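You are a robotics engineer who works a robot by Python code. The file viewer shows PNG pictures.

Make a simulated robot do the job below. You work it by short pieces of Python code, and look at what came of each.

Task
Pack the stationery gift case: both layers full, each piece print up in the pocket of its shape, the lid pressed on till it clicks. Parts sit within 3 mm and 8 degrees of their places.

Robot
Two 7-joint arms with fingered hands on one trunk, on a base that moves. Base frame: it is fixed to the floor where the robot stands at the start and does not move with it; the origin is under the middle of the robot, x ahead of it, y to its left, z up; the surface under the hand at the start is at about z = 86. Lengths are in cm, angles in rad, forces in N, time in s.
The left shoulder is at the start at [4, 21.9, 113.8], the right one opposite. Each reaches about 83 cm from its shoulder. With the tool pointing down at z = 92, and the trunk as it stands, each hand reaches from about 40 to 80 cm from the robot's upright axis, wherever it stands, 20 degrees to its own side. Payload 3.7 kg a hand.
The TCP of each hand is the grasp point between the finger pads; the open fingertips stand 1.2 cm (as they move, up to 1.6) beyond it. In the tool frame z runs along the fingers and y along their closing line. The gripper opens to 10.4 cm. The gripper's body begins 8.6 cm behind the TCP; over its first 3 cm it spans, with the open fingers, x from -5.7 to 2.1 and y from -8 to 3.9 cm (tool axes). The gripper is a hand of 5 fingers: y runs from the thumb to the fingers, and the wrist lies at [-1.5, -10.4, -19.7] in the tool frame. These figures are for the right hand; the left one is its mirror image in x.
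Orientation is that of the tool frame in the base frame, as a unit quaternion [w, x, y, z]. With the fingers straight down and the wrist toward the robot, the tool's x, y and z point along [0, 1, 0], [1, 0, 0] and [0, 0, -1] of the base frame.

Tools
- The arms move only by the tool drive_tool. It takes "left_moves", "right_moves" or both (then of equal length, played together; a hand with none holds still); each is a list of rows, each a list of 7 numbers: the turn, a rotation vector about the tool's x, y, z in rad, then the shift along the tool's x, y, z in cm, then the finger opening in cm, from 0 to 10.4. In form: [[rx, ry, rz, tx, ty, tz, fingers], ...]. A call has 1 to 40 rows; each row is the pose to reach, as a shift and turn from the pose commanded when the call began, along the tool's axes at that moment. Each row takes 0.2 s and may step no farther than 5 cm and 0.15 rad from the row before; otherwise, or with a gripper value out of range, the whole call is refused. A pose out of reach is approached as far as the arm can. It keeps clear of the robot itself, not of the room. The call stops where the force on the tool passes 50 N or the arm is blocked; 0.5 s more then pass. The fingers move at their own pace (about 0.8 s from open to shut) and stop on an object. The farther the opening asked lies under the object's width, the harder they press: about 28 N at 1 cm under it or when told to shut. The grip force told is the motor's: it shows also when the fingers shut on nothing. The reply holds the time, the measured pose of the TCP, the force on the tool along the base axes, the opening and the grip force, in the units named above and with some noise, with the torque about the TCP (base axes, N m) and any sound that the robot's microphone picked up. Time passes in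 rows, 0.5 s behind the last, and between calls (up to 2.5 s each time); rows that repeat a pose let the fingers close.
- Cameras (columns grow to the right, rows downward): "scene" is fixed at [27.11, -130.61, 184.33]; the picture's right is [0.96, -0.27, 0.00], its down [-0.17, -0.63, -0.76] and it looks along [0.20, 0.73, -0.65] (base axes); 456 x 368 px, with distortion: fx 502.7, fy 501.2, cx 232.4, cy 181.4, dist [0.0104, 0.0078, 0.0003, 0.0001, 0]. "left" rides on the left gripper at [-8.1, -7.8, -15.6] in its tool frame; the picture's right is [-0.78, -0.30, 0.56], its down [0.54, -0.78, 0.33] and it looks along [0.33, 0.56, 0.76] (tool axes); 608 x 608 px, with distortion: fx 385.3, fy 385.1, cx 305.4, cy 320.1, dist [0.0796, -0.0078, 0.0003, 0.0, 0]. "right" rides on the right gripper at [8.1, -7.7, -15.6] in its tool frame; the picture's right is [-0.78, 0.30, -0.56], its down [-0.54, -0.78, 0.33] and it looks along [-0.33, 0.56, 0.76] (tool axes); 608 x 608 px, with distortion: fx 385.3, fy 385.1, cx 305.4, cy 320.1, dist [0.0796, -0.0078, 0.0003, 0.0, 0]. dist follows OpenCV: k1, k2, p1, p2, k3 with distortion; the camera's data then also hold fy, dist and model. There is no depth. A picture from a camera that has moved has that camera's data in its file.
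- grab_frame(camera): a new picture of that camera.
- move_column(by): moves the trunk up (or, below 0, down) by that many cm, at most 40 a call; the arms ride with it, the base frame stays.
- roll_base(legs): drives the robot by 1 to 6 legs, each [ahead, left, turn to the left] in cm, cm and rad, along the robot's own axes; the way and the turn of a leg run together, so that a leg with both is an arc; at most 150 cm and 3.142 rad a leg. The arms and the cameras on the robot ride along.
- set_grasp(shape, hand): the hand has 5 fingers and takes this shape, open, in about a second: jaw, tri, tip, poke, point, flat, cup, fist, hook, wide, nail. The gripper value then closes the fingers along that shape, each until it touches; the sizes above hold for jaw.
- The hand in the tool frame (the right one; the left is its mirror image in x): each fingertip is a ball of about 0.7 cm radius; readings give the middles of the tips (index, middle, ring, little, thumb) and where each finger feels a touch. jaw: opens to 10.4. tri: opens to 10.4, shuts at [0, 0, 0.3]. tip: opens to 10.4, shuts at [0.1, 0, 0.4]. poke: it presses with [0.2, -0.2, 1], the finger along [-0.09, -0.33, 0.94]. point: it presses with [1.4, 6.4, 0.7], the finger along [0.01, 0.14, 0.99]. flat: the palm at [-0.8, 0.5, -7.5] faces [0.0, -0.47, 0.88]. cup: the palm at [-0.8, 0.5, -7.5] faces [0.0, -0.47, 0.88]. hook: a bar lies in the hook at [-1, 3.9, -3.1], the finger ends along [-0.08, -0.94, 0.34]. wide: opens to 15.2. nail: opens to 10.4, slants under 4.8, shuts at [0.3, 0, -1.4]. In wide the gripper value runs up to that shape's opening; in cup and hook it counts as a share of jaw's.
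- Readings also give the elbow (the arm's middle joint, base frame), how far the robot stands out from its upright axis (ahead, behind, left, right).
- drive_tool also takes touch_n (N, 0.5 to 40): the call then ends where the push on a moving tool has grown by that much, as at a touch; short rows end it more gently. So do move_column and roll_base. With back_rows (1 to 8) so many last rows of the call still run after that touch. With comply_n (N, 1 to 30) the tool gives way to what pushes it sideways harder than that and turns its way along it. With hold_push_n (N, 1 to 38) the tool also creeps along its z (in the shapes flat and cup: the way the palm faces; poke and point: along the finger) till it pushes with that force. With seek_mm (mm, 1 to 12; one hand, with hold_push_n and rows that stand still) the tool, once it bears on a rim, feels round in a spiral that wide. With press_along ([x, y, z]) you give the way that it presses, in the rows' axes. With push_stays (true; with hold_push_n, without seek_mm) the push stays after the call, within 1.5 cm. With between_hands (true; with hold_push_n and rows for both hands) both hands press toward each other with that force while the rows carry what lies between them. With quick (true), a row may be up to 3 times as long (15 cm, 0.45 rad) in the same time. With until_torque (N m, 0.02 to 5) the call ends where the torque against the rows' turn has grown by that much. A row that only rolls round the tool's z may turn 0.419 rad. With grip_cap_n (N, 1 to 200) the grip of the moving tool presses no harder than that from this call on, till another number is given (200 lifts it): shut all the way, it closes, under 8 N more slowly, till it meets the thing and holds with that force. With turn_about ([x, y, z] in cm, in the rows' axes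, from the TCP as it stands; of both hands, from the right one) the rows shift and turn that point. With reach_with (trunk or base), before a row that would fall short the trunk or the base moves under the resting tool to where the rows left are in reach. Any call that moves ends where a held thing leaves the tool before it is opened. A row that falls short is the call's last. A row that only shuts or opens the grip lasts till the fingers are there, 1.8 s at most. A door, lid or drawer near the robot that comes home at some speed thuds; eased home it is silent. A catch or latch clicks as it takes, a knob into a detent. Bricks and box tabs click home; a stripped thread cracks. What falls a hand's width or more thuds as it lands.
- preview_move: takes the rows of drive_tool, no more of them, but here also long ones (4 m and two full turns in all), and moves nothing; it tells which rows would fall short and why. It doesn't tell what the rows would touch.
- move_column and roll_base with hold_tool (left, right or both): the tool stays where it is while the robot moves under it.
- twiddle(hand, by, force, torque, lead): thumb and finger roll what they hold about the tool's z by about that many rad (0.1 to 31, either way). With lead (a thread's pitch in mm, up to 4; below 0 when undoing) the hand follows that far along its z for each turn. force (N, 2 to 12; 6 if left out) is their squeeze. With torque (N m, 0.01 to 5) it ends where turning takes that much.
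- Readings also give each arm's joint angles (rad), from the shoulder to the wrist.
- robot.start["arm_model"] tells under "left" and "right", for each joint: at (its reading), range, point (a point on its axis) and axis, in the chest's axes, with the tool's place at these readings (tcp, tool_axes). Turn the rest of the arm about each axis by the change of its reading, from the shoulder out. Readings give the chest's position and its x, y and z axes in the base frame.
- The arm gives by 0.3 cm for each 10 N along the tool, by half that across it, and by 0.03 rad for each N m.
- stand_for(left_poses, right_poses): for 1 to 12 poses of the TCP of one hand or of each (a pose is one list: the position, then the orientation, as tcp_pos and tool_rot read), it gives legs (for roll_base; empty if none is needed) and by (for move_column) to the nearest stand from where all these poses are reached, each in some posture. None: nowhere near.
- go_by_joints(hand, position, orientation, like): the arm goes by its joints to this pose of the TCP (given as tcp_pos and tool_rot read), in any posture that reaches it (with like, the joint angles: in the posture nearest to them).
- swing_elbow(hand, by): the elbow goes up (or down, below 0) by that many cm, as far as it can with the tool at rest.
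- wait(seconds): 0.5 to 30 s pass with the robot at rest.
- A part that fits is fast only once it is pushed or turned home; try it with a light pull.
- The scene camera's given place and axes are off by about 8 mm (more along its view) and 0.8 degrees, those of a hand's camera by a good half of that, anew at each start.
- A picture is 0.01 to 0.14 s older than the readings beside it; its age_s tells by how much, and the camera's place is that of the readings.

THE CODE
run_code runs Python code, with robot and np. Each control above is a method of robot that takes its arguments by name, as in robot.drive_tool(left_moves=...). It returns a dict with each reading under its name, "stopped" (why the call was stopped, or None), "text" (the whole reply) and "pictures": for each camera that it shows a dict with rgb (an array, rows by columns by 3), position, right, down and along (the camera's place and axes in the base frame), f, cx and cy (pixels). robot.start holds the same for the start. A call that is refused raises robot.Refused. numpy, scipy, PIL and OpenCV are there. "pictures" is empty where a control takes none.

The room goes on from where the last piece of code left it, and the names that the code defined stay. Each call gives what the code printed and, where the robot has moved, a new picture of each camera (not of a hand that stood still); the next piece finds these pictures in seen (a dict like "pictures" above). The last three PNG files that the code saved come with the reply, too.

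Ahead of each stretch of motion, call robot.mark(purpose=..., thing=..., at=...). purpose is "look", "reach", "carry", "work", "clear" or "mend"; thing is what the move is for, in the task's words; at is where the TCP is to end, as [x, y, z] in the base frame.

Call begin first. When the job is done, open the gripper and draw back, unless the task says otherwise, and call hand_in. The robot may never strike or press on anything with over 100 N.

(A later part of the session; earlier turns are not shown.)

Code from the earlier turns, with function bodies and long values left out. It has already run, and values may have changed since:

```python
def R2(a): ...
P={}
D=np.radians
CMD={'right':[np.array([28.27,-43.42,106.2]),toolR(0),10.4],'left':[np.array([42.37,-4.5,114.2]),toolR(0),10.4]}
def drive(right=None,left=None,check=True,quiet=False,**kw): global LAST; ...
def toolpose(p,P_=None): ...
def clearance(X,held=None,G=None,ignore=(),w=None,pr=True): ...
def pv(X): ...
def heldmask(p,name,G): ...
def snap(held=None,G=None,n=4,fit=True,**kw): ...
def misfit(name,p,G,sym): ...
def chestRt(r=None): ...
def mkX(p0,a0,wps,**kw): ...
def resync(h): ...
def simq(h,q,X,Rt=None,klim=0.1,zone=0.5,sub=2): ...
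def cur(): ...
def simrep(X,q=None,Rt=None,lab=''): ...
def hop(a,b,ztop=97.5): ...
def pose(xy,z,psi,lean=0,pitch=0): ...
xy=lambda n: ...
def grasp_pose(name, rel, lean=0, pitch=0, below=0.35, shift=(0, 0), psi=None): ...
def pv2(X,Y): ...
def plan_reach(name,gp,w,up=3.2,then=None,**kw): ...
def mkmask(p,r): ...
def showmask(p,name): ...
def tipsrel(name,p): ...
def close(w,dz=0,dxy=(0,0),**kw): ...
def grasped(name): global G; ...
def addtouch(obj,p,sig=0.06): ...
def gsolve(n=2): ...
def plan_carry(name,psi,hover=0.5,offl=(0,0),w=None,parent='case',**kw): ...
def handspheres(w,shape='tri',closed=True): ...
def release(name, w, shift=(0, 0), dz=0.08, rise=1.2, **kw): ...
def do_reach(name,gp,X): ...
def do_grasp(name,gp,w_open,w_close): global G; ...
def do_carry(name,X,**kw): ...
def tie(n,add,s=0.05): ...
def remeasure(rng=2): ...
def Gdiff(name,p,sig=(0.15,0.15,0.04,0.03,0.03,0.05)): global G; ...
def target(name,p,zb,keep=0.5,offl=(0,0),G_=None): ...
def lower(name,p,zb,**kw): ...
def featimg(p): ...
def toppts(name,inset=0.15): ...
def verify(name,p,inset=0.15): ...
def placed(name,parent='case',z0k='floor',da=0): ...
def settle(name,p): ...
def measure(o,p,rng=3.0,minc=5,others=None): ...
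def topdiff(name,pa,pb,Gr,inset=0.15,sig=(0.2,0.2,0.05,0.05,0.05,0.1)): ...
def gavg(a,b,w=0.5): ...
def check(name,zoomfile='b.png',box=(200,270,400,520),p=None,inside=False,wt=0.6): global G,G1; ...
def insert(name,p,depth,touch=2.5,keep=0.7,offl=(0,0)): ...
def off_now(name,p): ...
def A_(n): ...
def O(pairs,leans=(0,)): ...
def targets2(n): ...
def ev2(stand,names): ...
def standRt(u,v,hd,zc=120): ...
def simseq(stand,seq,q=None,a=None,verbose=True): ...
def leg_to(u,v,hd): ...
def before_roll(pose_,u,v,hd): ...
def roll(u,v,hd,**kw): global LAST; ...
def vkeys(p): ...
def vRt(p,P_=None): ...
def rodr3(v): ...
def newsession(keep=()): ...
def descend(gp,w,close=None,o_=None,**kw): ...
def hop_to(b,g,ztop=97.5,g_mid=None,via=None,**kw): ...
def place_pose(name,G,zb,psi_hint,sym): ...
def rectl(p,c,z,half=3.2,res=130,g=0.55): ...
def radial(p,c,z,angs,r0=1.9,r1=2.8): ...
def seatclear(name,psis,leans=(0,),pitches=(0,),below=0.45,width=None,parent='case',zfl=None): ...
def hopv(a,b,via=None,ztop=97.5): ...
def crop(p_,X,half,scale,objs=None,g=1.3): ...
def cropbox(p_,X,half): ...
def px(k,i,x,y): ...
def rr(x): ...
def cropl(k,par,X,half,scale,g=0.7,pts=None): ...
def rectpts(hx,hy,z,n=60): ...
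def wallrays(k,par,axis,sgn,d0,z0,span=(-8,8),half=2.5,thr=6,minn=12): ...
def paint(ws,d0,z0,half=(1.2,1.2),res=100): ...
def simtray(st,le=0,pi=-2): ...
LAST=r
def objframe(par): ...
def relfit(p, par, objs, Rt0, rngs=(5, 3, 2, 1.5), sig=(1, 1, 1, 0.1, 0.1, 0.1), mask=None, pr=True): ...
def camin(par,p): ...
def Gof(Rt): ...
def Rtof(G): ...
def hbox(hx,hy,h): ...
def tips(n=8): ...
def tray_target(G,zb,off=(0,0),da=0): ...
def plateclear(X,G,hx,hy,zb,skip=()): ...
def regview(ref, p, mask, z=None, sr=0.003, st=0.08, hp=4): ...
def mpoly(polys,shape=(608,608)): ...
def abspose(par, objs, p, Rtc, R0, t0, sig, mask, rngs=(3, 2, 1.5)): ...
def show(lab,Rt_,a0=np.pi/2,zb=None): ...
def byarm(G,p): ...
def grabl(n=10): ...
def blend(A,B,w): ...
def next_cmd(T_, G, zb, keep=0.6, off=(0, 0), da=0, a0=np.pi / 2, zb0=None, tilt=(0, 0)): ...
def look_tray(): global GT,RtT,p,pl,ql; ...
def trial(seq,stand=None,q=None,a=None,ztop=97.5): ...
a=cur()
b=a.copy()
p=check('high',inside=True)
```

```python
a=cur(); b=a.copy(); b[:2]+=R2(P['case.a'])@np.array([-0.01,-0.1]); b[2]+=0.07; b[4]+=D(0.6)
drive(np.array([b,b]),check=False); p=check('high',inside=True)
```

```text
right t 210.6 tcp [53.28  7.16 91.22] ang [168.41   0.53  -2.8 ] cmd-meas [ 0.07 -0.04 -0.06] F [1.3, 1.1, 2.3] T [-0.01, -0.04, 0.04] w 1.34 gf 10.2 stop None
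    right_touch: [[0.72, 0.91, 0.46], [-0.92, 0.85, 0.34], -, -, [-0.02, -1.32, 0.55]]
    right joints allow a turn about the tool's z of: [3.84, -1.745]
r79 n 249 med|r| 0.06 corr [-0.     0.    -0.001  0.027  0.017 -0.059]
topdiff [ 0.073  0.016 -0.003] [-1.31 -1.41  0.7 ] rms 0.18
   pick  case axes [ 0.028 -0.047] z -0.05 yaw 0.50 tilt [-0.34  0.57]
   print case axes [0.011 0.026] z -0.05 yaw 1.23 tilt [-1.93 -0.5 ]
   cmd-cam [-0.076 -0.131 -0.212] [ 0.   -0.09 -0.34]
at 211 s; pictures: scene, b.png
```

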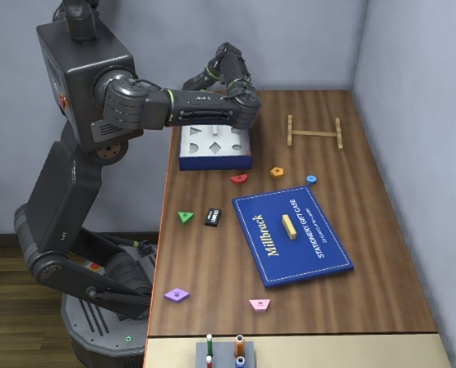

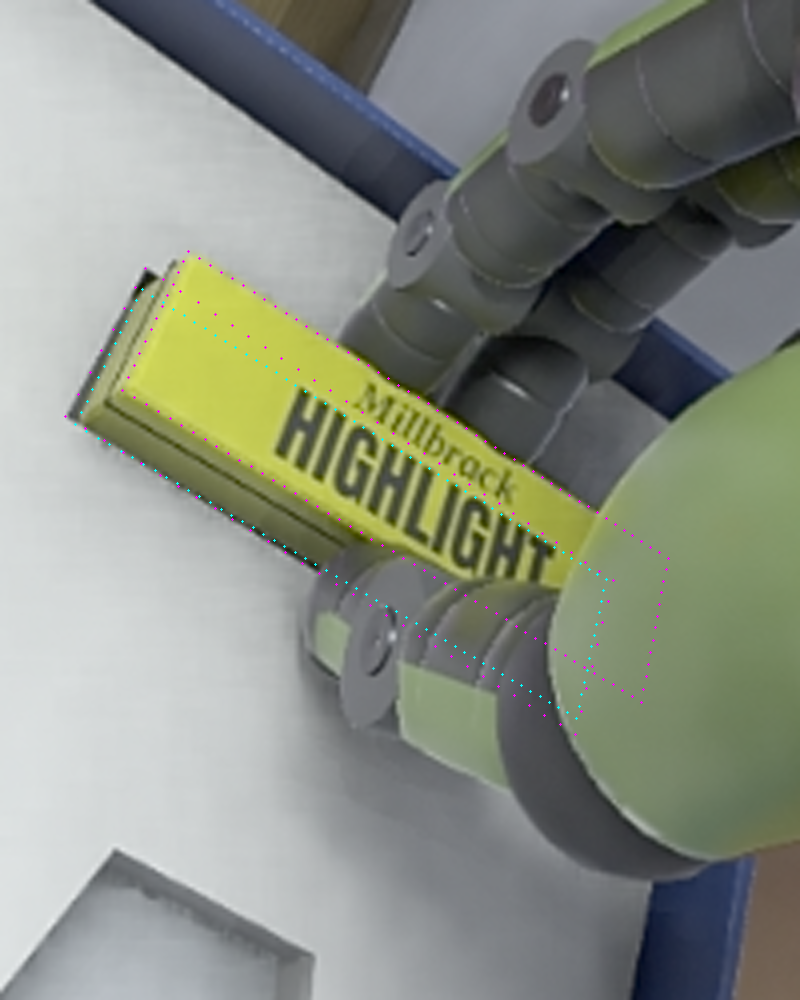

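```python
release('high',2.8,rise=2.0,dz=0.1,parent='tray',z0k='tfloor'); p=snap(); settle('high',p); print(P['tfloor'],P['tray.h'])
```

```text
right t 211.9 tcp [53.4   7.27 93.54] ang [168.32   0.46  -2.89] cmd-meas [-0.05 -0.15 -0.28] F [0.0, -0.2, 0.2] T [0.0, -0.01, 0.04] w 2.72 gf 0.0 stop None
    right joints allow a turn about the tool's z of: [3.84, -1.92]
r80 n 222 med|r| 0.09 corr [ 0.001  0.001 -0.001  0.129  0.017 -0.009]
verify high xyz [-0.08  0.02  0.  ] tilt,yaw [-1.  -0.6 -1.2] rms 0.20
high@      x 8.83 y 6.61 a -1.2 h 1.25 dims [7.56 1.97]
p_high     x 8.92 y 6.58 a -0.0 h 3.94 dims [7.78 2.19]
3.1741941316167344 3.93966857384451
at 212 s; pictures: scene, right, b.png
```

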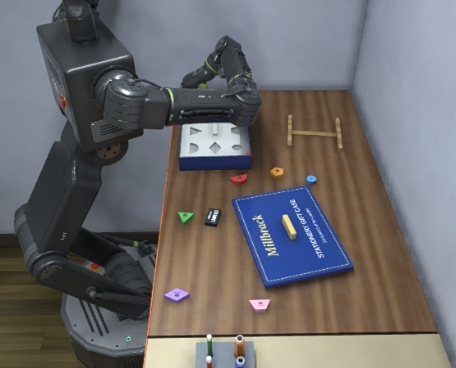

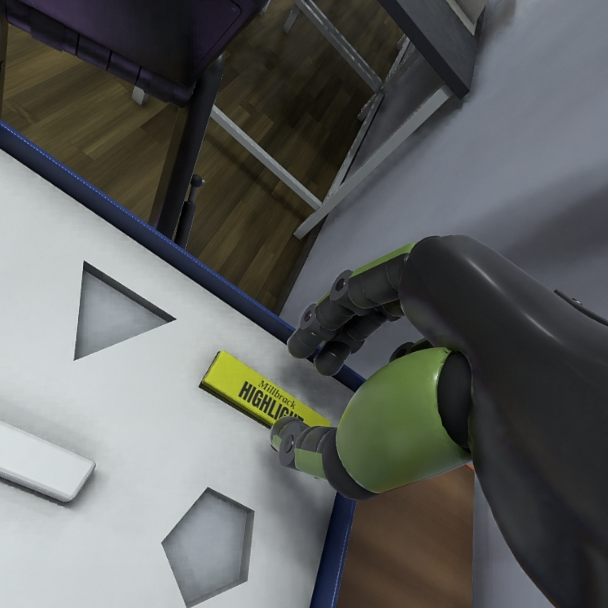

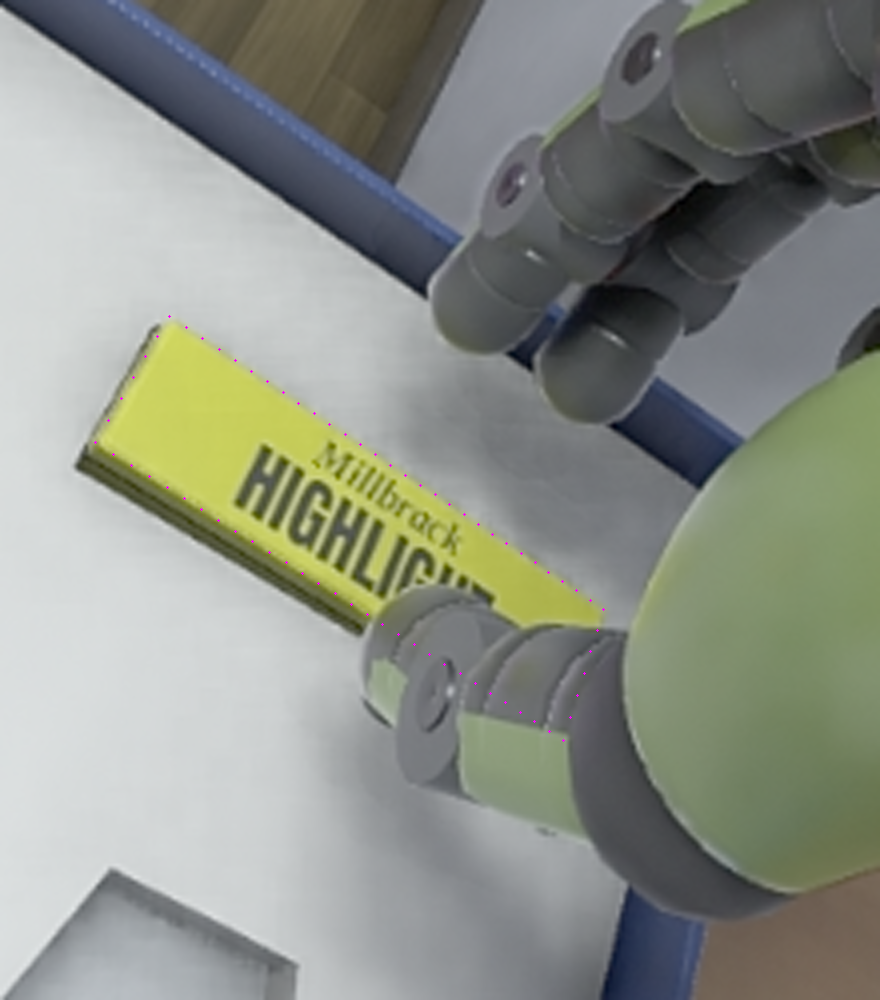

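```python
gp=grasp_pose('blue',0,0,-2,below=0.14,psi=85)
X=plan_reach('blue',gp,4.0,then=pose(xy('p_blue'),91.5,90,0,-2))
p=do_reach('blue',gp,X); print(CMD['right'][0]-toolpose(p)[0])
```

```text
clear [('blue', (0.66, 17.0, [0.0, -2.7, 0.3])), ('lid', (1.58, 17.0, [0.0, -3.5, -1.4])), ('case', (1.68, 0.0, [-0.8, 2.1, 0.4])), ('high@', (1.74, 0.0, [0.0, -2.1, 0.3]))]
reach end q [ 1.12  1.04 -1.19  1.22  2.01 -1.21 -1.26] elbow [ 53. -50. 113.] lowest [ 61. -23. 111.] margin 0.44 j6 row 0 q2max 1.06 err 0.00
carry end q [ 1.09  1.08 -1.33  2.08  1.57 -0.88 -0.45] elbow [ 52. -51. 113.] lowest [ 53. -50. 113.] margin 0.43 j4 row 9 q2max 1.17 err 0.00
preview every row is in reach
right t 216.1 tcp [ 79.97 -30.46  90.96] ang [84.84  0.1  -2.17] cmd-meas [-0.07  0.15 -0.1 ] F [0.3, 0.2, -0.2] T [0.03, -0.03, 0.0] w 3.91 gf 0.1 stop None
    right joints allow a turn about the tool's z of: [3.84, -1.745]
[1.098, 1.044, -1.154, 1.227, 1.995, -1.218, -1.239] [52.38, -50.88, 113.06]
r81 n 211 med|r| 0.12 corr [ 0.001  0.001 -0.     0.025 -0.034  0.055]
blue       x 79.90 y -30.28 a -0.0 h 1.25 dims [2.76]
[-0.098  0.051 -0.082]
at 216 s; pictures: scene, right, a.png
```

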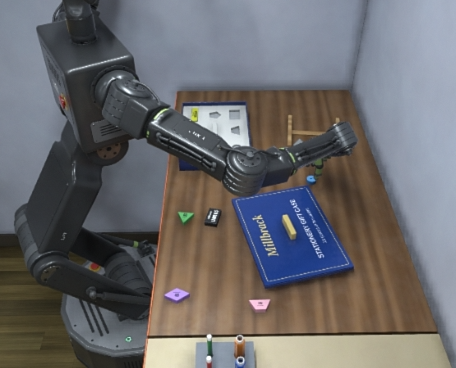

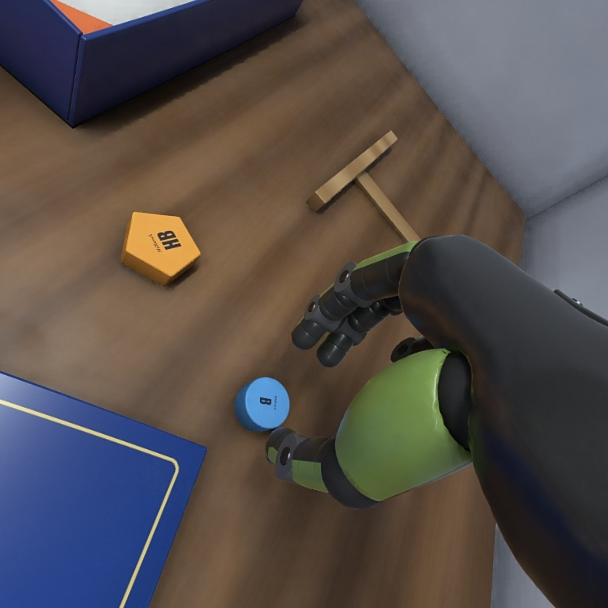

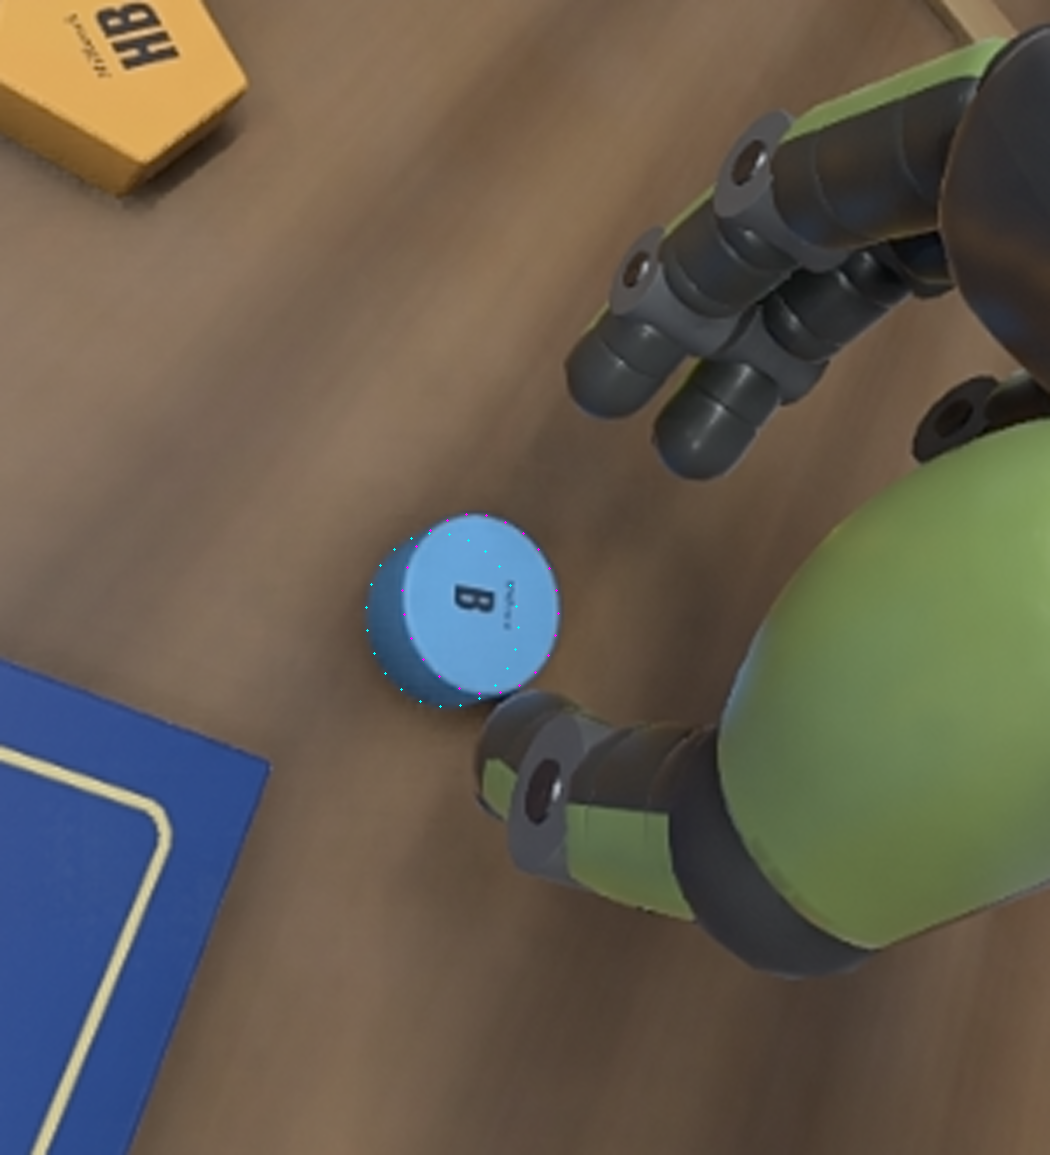

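```python
gp=grasp_pose('blue',0,0,-2,below=0.15,psi=85,shift=(-0.04,-0.03))
pg=do_grasp('blue',gp,3.7,1.5)
X=plan_carry('blue',90,hover=0.45,w=2.9,parent='tray')
```

```text
right t 218.5 tcp [ 80.02 -30.31  87.6 ] ang [84.84  0.1  -2.17] cmd-meas [-0.16 -0.04  0.05] F [0.5, -0.1, -0.2] T [0.0, -0.05, 0.01] w 2.46 gf 9.7 stop None
    right_mean force: [-0.14, -0.14, -0.12]
    right_touch: [[0.58, 1.43, 0.34], [-0.7, 1.38, 0.32], -, -, [0.06, -1.23, 0.28]]
    right joints allow a turn about the tool's z of: [4.014, -1.745]
r82 n 126 med|r| 0.22 corr [ 0.001  0.     0.001  0.027 -0.073  0.045]
blue       x 79.90 y -30.29 a -0.0 h 1.25 dims [2.76]
blue_g     x 79.87 y -30.05 a -0.0 h 1.25 dims [2.76]
G [-0.001  0.126  1.414] tips [[-0.76, 1.77, -0.06], [0.93, 1.55, -0.05], [-0.21, -1.98, -0.21]]
touch res [0.01 0.03 0.03]
target [ 62.046 -13.439  91.996] [90.     0.227 -2.242] 11
clear [('case', (1.32, 11.0, [0.0, -3.3, -1.8])), ('lid', (1.58, 0.0, [0.0, -3.1, -1.4]))]
seated: clear [('case', (1.16, 0.0, [0.0, -3.6, -2.5]))]
carry end q [ 1.06  1.08 -1.28  2.08  1.57 -0.91 -0.46] elbow [ 52. -51. 113.] lowest [ 53. -50. 112.] margin 0.42 j4 row 9 q2max 1.16 err 0.00
preview every row is in reach
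at 219 s; pictures: scene, right, a.png
```

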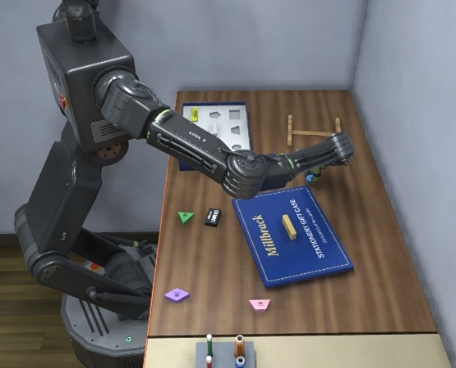

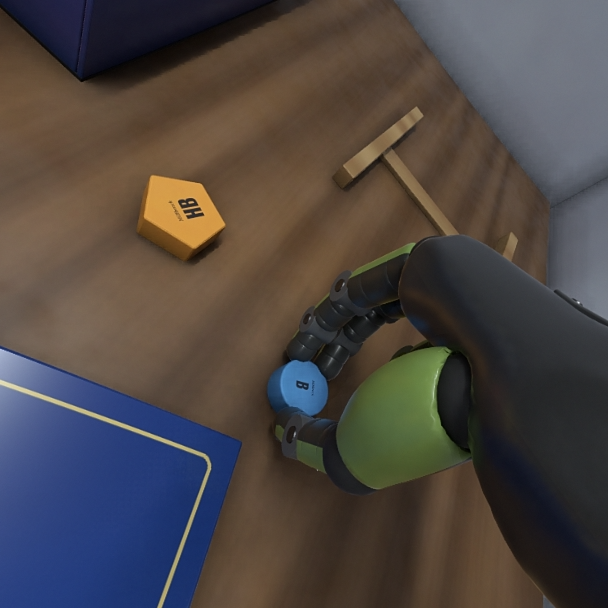

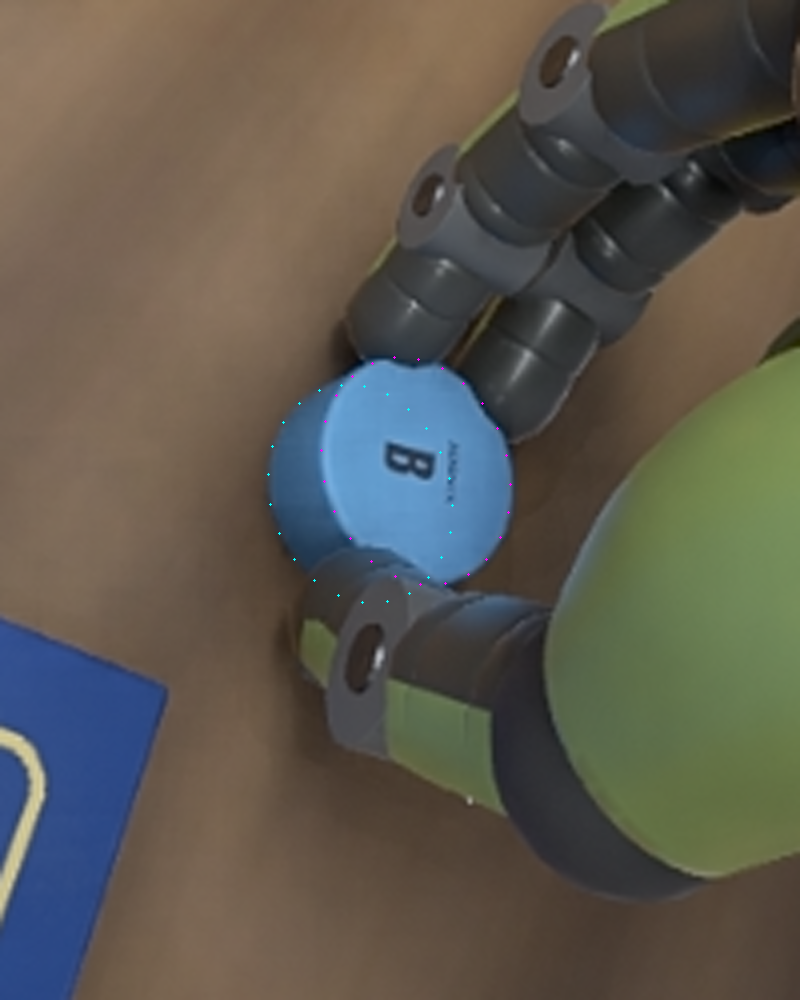

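```python
p=do_carry('blue',X,wt=0.5)
```

```text
right t 221.4 tcp [ 62.19 -13.31  92.14] ang [90.01  0.46 -2.18] cmd-meas [-0.14 -0.13 -0.14] F [-0.7, -0.2, 0.3] T [0.02, -0.03, -0.02] w 2.37 gf 10.0 stop None
    right_touch: [[0.52, 1.35, 0.34], [-0.66, 1.44, 0.39], -, -, [0.03, -1.22, 0.23]]
    right joints allow a turn about the tool's z of: [2.618, -3.142]
[1.072, 1.072, -1.288, 2.084, 1.571, -0.911, -0.445] [51.82, -51.58, 112.65]
r83 n 458 med|r| 0.09 corr [-0.    -0.002 -0.002 -0.03  -0.018 -0.025]
topdiff [ 0.094 -0.002 -0.006] [-0.18 -0.03  3.53] rms 0.57
inhand blue d [0.02  0.009 0.008] [ 0.07 -1.11  0.39] n 42 med 0.10
inhand blue d [0.104 0.011 0.005] [ 0.33 -0.86 -0.03] n 42 med 0.07
   pick  case axes [0.051 0.127] z 0.65 yaw -0.01 tilt [0.18 0.05]
   print case axes [0.14  0.156] z 0.64 yaw 0.02 tilt [0.13 0.22]
   edge  case axes [0.129 0.156] z 0.64 yaw -0.02 tilt [ 0.45 -0.19]
   cmd-cam [-0.084 -0.107 -0.197] [ 0.01 -0.18 -0.05]
p_blue     x -8.93 y -6.60 a -0.0 h 3.94 dims [2.95]
at 221 s; pictures: scene, right, b.png
```

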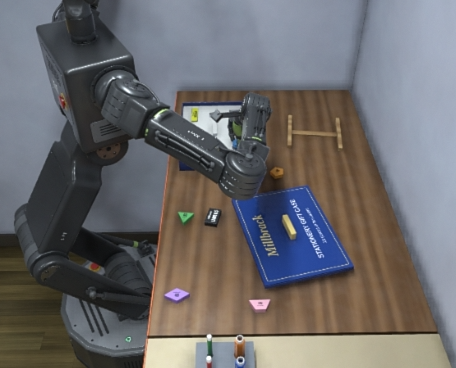

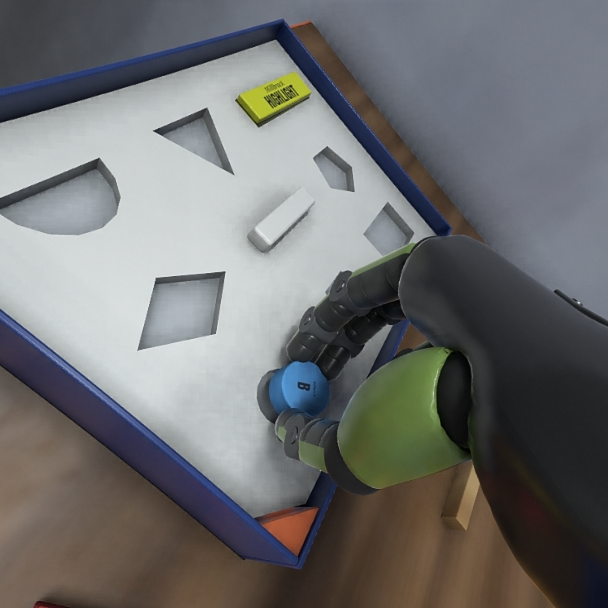

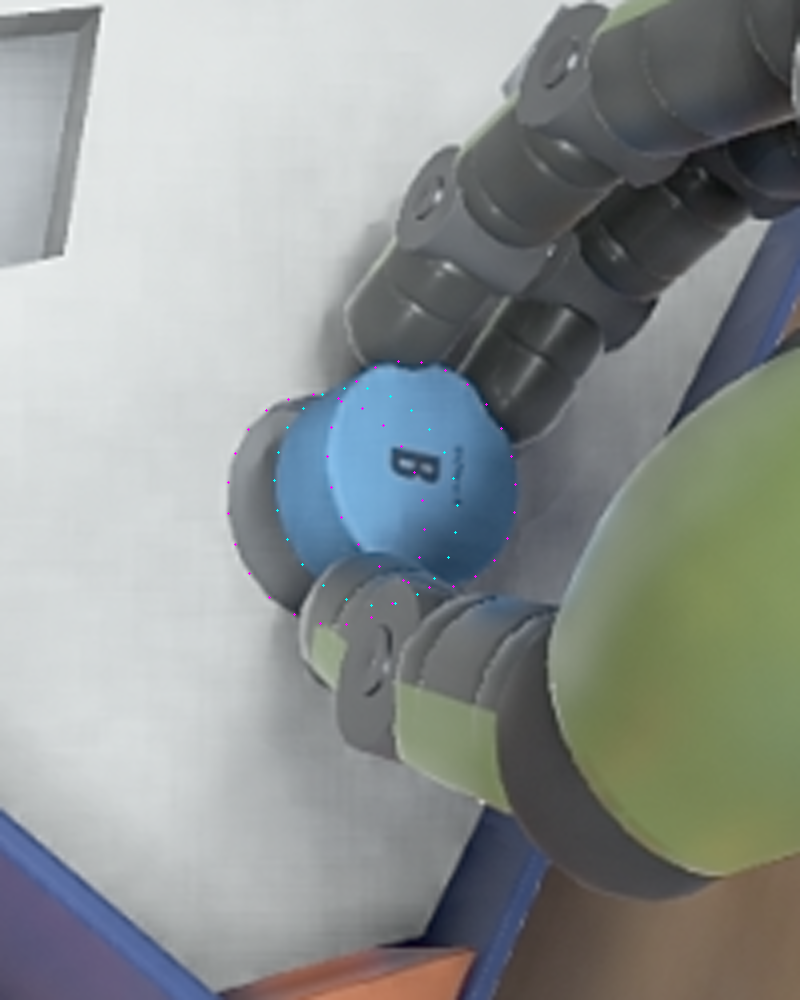

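```python
lower('blue',p,0.17,keep=0.6); p=check('blue',wt=0.5)
```

```text
to [ 61.904 -13.516  91.603] [90.     0.115 -2.216]
right t 222.5 tcp [ 61.86 -13.43  91.67] ang [90.12  0.46 -2.29] cmd-meas [ 0.04 -0.09 -0.07] F [-0.4, -0.2, -0.5] T [-0.01, 0.01, 0.0] w 2.37 gf 10.2 stop None
    right_touch: [[0.64, 1.44, 0.32], [-0.67, 1.41, 0.27], -, -, [0.02, -1.19, 0.3]]
    right joints allow a turn about the tool's z of: [2.618, -3.142]
r84 n 439 med|r| 0.09 corr [-0.     0.001 -0.     0.086 -0.002 -0.005]
topdiff [ 0.105 -0.017 -0.016] [-1.16 -0.17  3.53] rms 0.55
inhand blue d [0.02  0.009 0.008] [ 0.08 -1.1   0.39] n 42 med 0.10
inhand blue d [0.1   0.008 0.004] [ 0.28 -0.7   0.01] n 41 med 0.09
   pick  case axes [-0.094 -0.058] z 0.22 yaw 0.01 tilt [0.21 0.02]
   print case axes [ 0.01  -0.041] z 0.20 yaw 0.04 tilt [-0.09  1.15]
   edge  case axes [-0.018 -0.034] z 0.21 yaw 0.04 tilt [ 0.64 -0.16]
   cmd-cam [-0.03  -0.034 -0.154] [ 0.01 -0.33  0.01]
at 222 s; pictures: scene, right, b.png
```

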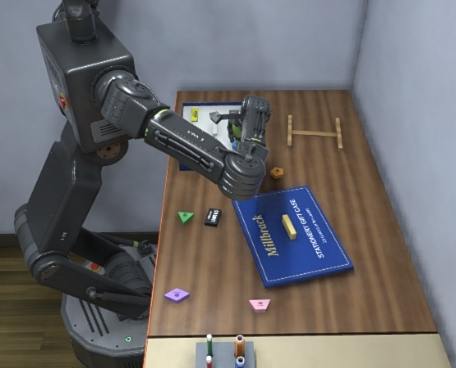

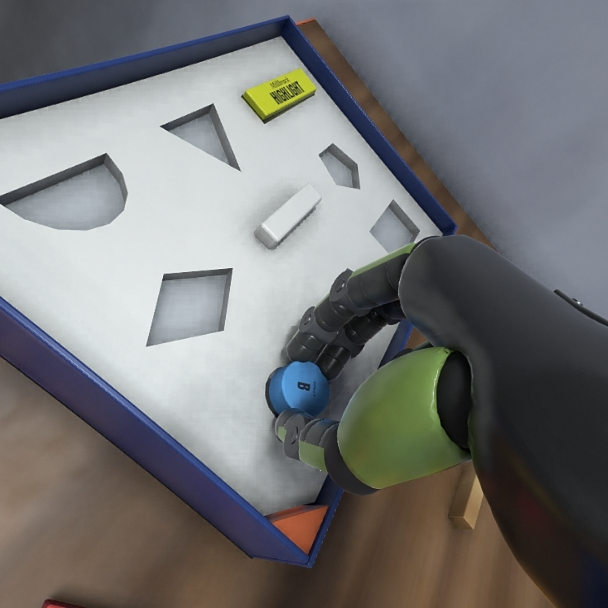

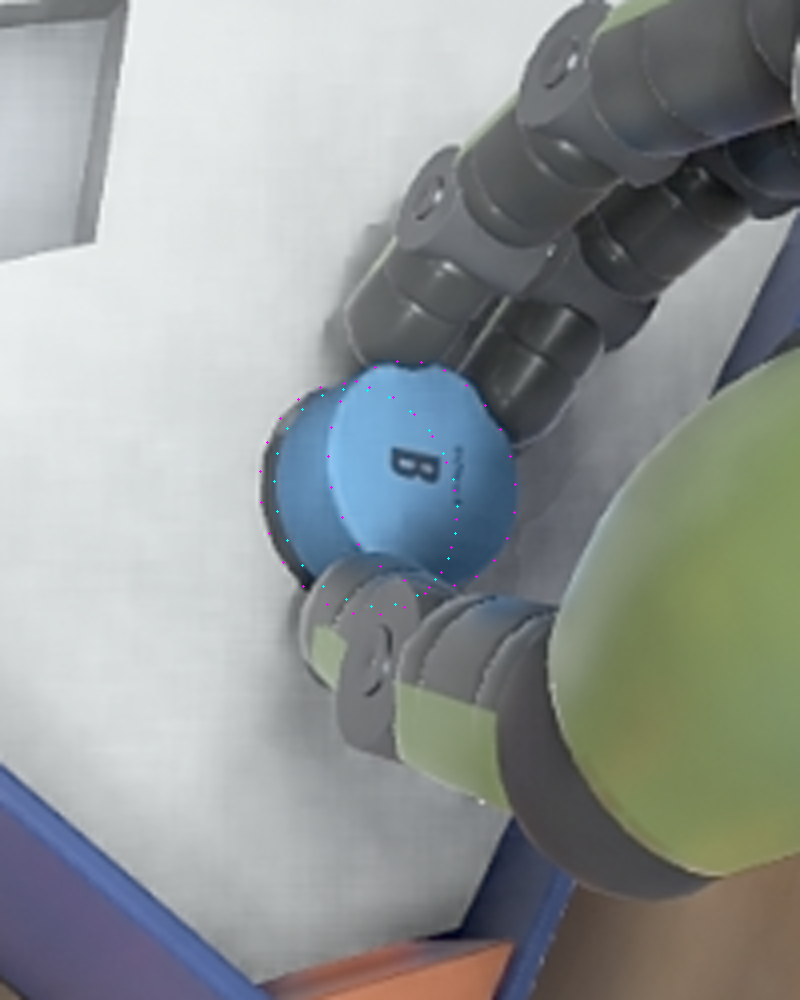

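```python
insert('blue',p,0.2,touch=6,keep=0.9); p=check('blue',inside=True)
```

```text
shift [0.009 0.026] [ 0.  -0.1 -0.5] down 0.39
right t 223.4 tcp [ 61.88 -13.55  91.22] ang [90.   -0.11 -2.64] cmd-meas [ 0.03  0.06 -0.01] F [0.6, -0.5, 0.9] T [0.0, 0.0, -0.02] w 2.37 gf 10.3 stop None
    right_touch: [[0.55, 1.38, 0.33], [-0.7, 1.37, 0.33], -, -, [0.11, -1.25, 0.28]]
    right joints allow a turn about the tool's z of: [2.618, -3.142]
r85 n 439 med|r| 0.09 corr [ 0.001 -0.    -0.001 -0.002  0.044 -0.06 ]
topdiff [ 0.035  0.012 -0.01 ] [0.15 0.94 2.43] rms 0.57
   pick  case axes [-0.084 -0.078] z -0.14 yaw 0.00 tilt [-0.34 -0.35]
   print case axes [-0.054 -0.055] z -0.15 yaw 0.04 tilt [ 0.61 -0.39]
   cmd-cam [-0.01   0.019 -0.185] [ 0.03  0.12 -0.13]
at 223 s; pictures: scene, right, b.png
```

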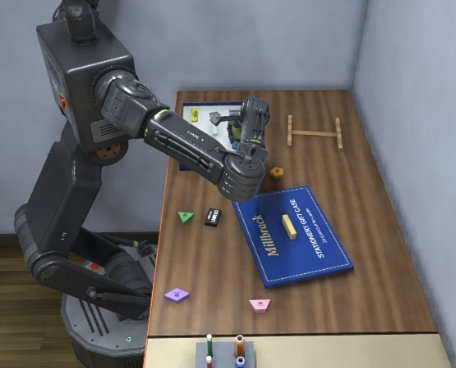

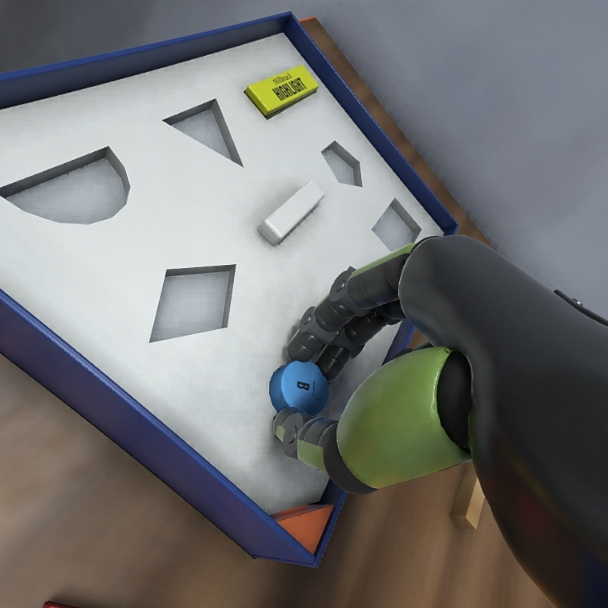

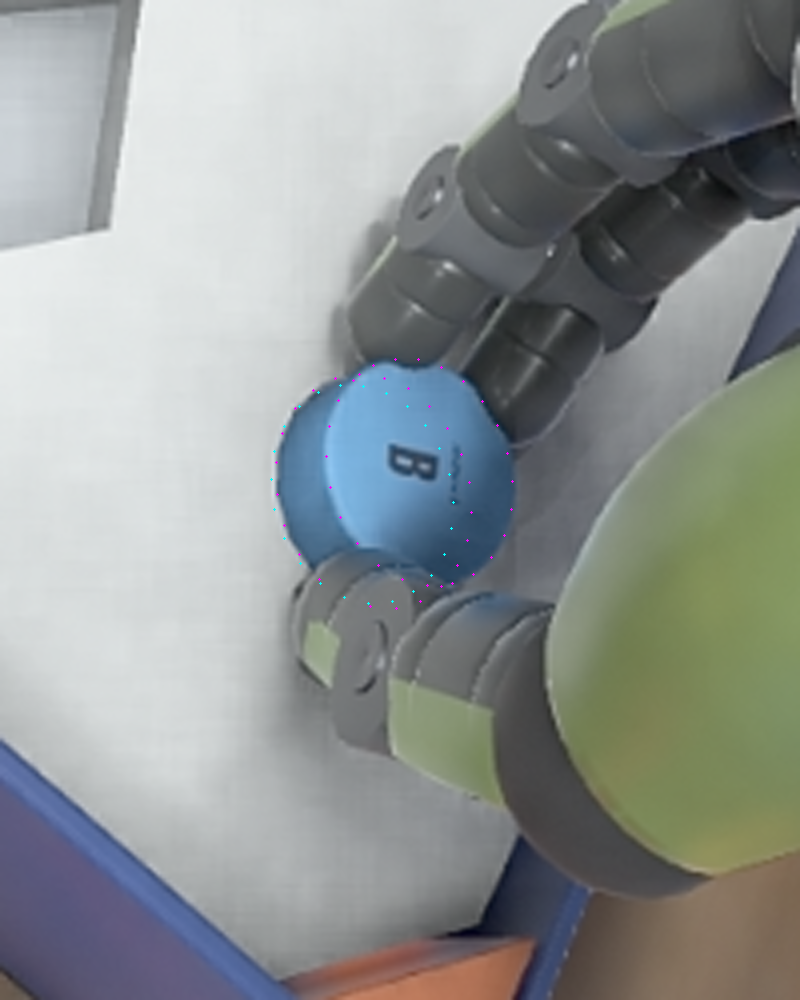

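```python
release('blue',3.4,rise=2.0,dz=0.03,shift=(0.03,0.03),parent='tray',z0k='tfloor'); p=snap(); settle('blue',p)
for pb in (58.3,130.3):
    gp=grasp_pose('pent',72,0,-2,below=0.16,shift=R2(D(72))@[0.1,0])
    X=plan_reach('pent',gp,5.0,then=pose(xy('p_pent'),91.5,pb,0,-2))
```

```text
right t 225.3 tcp [ 61.87 -13.46  93.36] ang [89.99 -0.23 -2.64] cmd-meas [ 0.08 -0.01 -0.12] F [1.2, 0.4, 0.1] T [-0.02, 0.01, -0.01] w 3.52 gf 0.1 stop None
    right joints allow a turn about the tool's z of: [2.618, -3.142]
r86 n 427 med|r| 0.09 corr [ 0.     0.001  0.     0.025 -0.05  -0.162]
verify blue xyz [ 0.04  0.   -0.05] tilt,yaw [-0.1  1.6  1.2] rms 0.45
blue@      x -8.90 y -6.65 a 291.1 h 1.25 dims [2.76]
p_blue     x -8.93 y -6.60 a -0.0 h 3.92 dims [2.95]
clear [('pent', (0.71, 9.0, [0.0, -3.2, 0.3])), ('case', (1.76, 0.2, [0.0, -2.8, -0.5])), ('blue@', (1.79, 0.0, [-0.8, 2.4, 0.4]))]
reach end q [ 1.08  1.18 -1.25  1.68  1.94 -1.02 -1.01] elbow [ 50. -53. 114.] lowest [ 52. -52. 114.] margin 0.40 j4 row 0 q2max 1.20 err 0.00
carry end q [ 1.17  0.44 -1.47  2.03  0.72 -1.19  0.85] elbow [ 60. -34. 109.] lowest [ 60. -34. 109.] margin 0.39 j4 row 8 q2max 1.18 err 0.00
preview every row is in reach
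clear [('pent', (0.71, 9.0, [0.0, -3.2, 0.3])), ('case', (1.76, 0.2, [0.0, -2.8, -0.5])), ('blue@', (1.79, 0.0, [-0.8, 2.4, 0.4]))]
reach end q [ 1.08  1.18 -1.25  1.68  1.94 -1.02 -1.01] elbow [ 50. -53. 114.] lowest [ 52. -52. 114.] margin 0.40 j4 row 0 q2max 1.20 err 0.00
carry end q [ 1.23  0.34 -1.39  1.52  1.8  -1.2  -0.99] elbow [ 61. -30. 110.] lowest [ 61. -30. 110.] margin 0.71 j4 row 5 q2max 1.17 err 0.00
preview every row is in reach
at 225 s; pictures: scene, right, b.png
```

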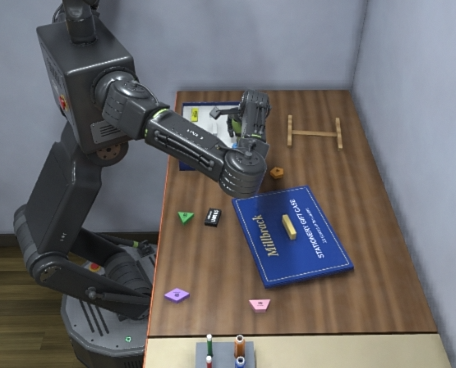

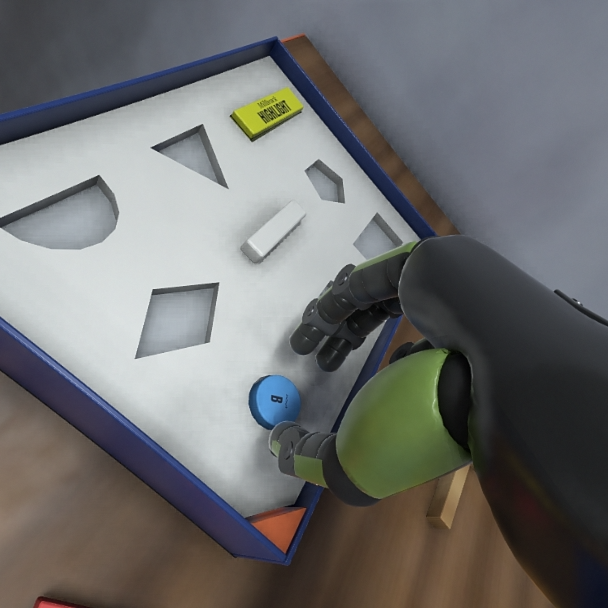

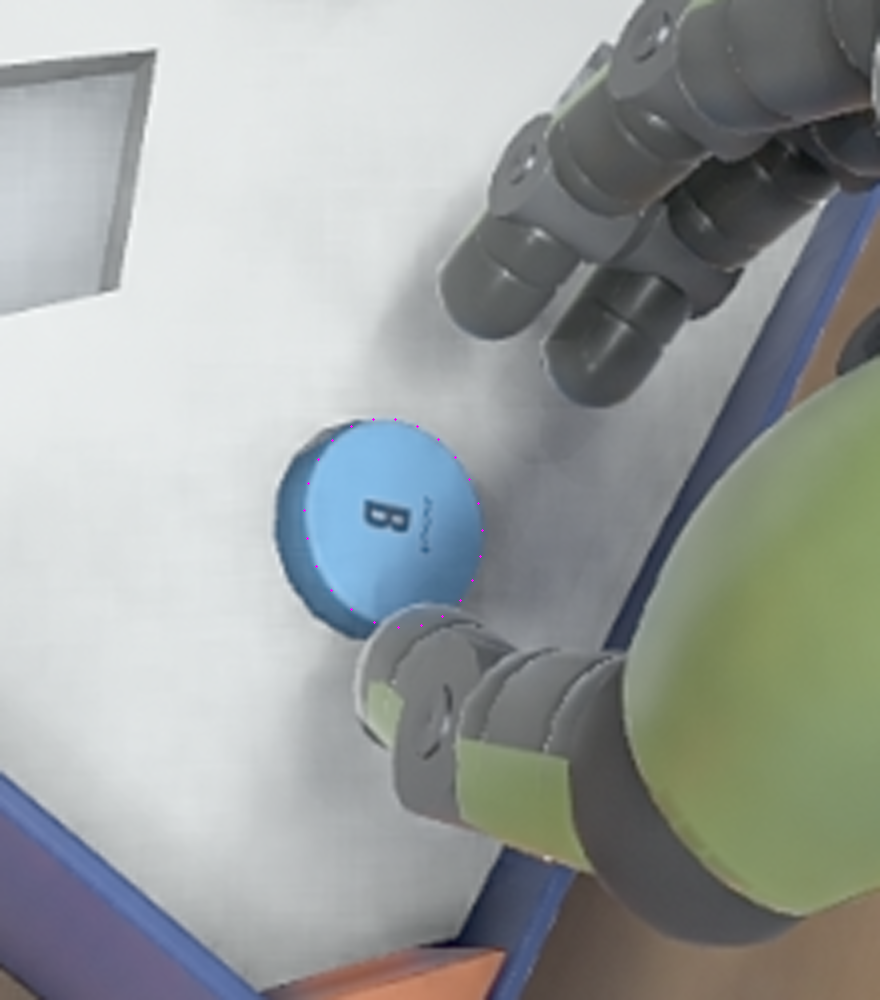

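```python
gp=grasp_pose('pent',72,0,-2,below=0.18)
X=plan_reach('pent',gp,4.7,then=pose(xy('p_pent'),91.5,130.3,0,-2))
p=do_reach('pent',gp,X); print(CMD['right'][0]-toolpose(p)[0])
```

```text
clear [('pent', (0.52, 9.0, [-0.8, 3.0, 0.4])), ('case', (1.76, 0.2, [0.0, -2.8, -0.5])), ('blue@', (1.79, 0.0, [-0.8, 2.4, 0.4]))]
reach end q [ 1.08  1.18 -1.25  1.68  1.94 -1.02 -1.01] elbow [ 50. -53. 114.] lowest [ 52. -52. 114.] margin 0.40 j4 row 0 q2max 1.21 err 0.00
carry end q [ 1.23  0.34 -1.39  1.52  1.8  -1.2  -0.99] elbow [ 61. -30. 110.] lowest [ 61. -30. 110.] margin 0.71 j4 row 5 q2max 1.17 err 0.00
preview every row is in reach
right t 227.4 tcp [ 71.51 -24.39  90.73] ang [88.51  0.26 -2.06] cmd-meas [-0.02 -0.09  0.04] F [0.2, 0.1, 0.5] T [-0.03, -0.01, 0.07] w 4.65 gf 0.1 stop None
    right joints allow a turn about the tool's z of: [3.316, -2.443]
[1.066, 1.175, -1.241, 1.682, 1.934, -1.026, -1.007] [49.65, -53.45, 114.1]
r87 n 464 med|r| 0.11 corr [-0.001  0.001 -0.001  0.034  0.044 -0.063]
pent       x 71.47 y -24.46 a 16.4 h 1.20 dims [2.11]
[-0.091 -0.068 -0.072]
at 227 s; pictures: scene, right, a.png
```

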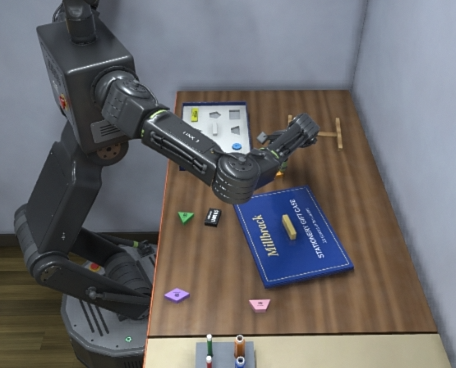

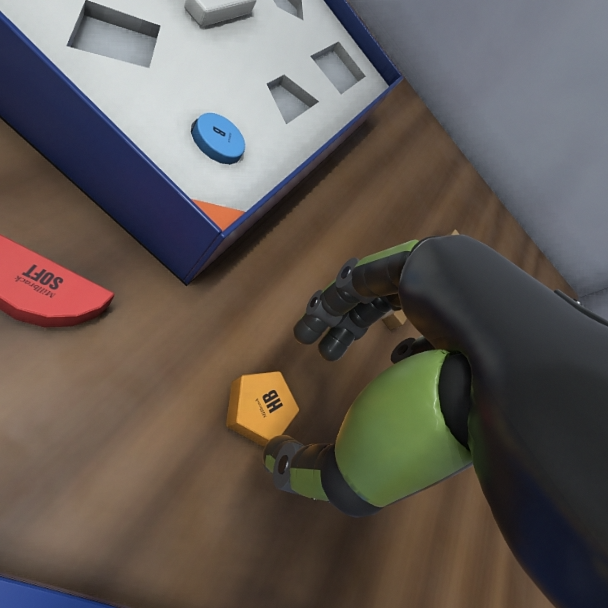

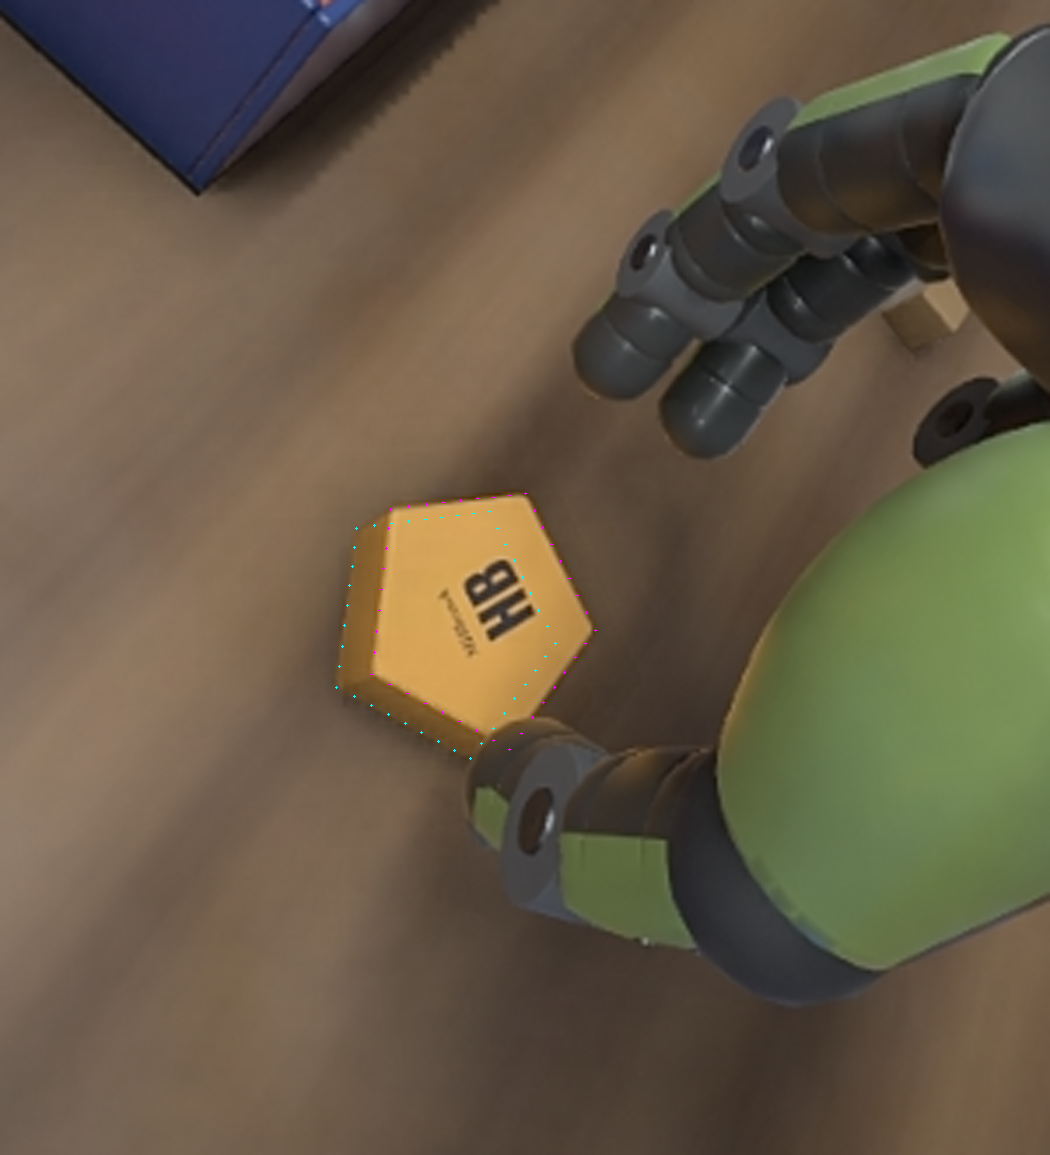

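```python
gp=grasp_pose('pent',72,0,-2,below=0.14); gp[:2]+=[-0.06,-0.04]
pg=do_grasp('pent',gp,4.5,2.2)
X=plan_carry('pent',130.3,hover=0.4,w=3.7,parent='tray')
```

```text
right t 229.9 tcp [ 71.41 -24.54  87.62] ang [88.51  0.14 -1.83] cmd-meas [-0.    0.   -0.01] F [-0.6, -0.4, 0.1] T [0.01, 0.01, 0.01] w 2.98 gf 10.1 stop None
    right_mean force: [0.07, 0.17, -0.14]
    right_touch: [[0.6, 1.81, 0.3], [-0.58, 1.65, 0.42], -, -, [0.03, -1.6, 0.29]]
    right joints allow a turn about the tool's z of: [3.316, -2.443]
r88 n 375 med|r| 0.11 corr [ 0.     0.001  0.     0.029 -0.055  0.039]
pent       x 71.46 y -24.47 a 16.4 h 1.21 dims [2.1]
pent_g     x 71.50 y -24.38 a 14.9 h 1.21 dims [2.1]
G [-0.029  0.129  1.617] tips [[-0.21, 2.22, 0.12], [1.41, 1.61, 0.05], [-0.69, -2.35, 0.09]]
touch res [ 0.   -0.19  0.07]
target [60.016  5.527 92.137] [131.795   0.235  -2.014] 13
clear []
seated: clear []
carry end q [ 1.23  0.33 -1.37  1.5   1.81 -1.24 -1.01] elbow [ 61. -30. 110.] lowest [ 61. -30. 110.] margin 0.72 j4 row 5 q2max 1.17 err 0.00
preview every row is in reach
at 230 s; pictures: scene, right, a.png
```

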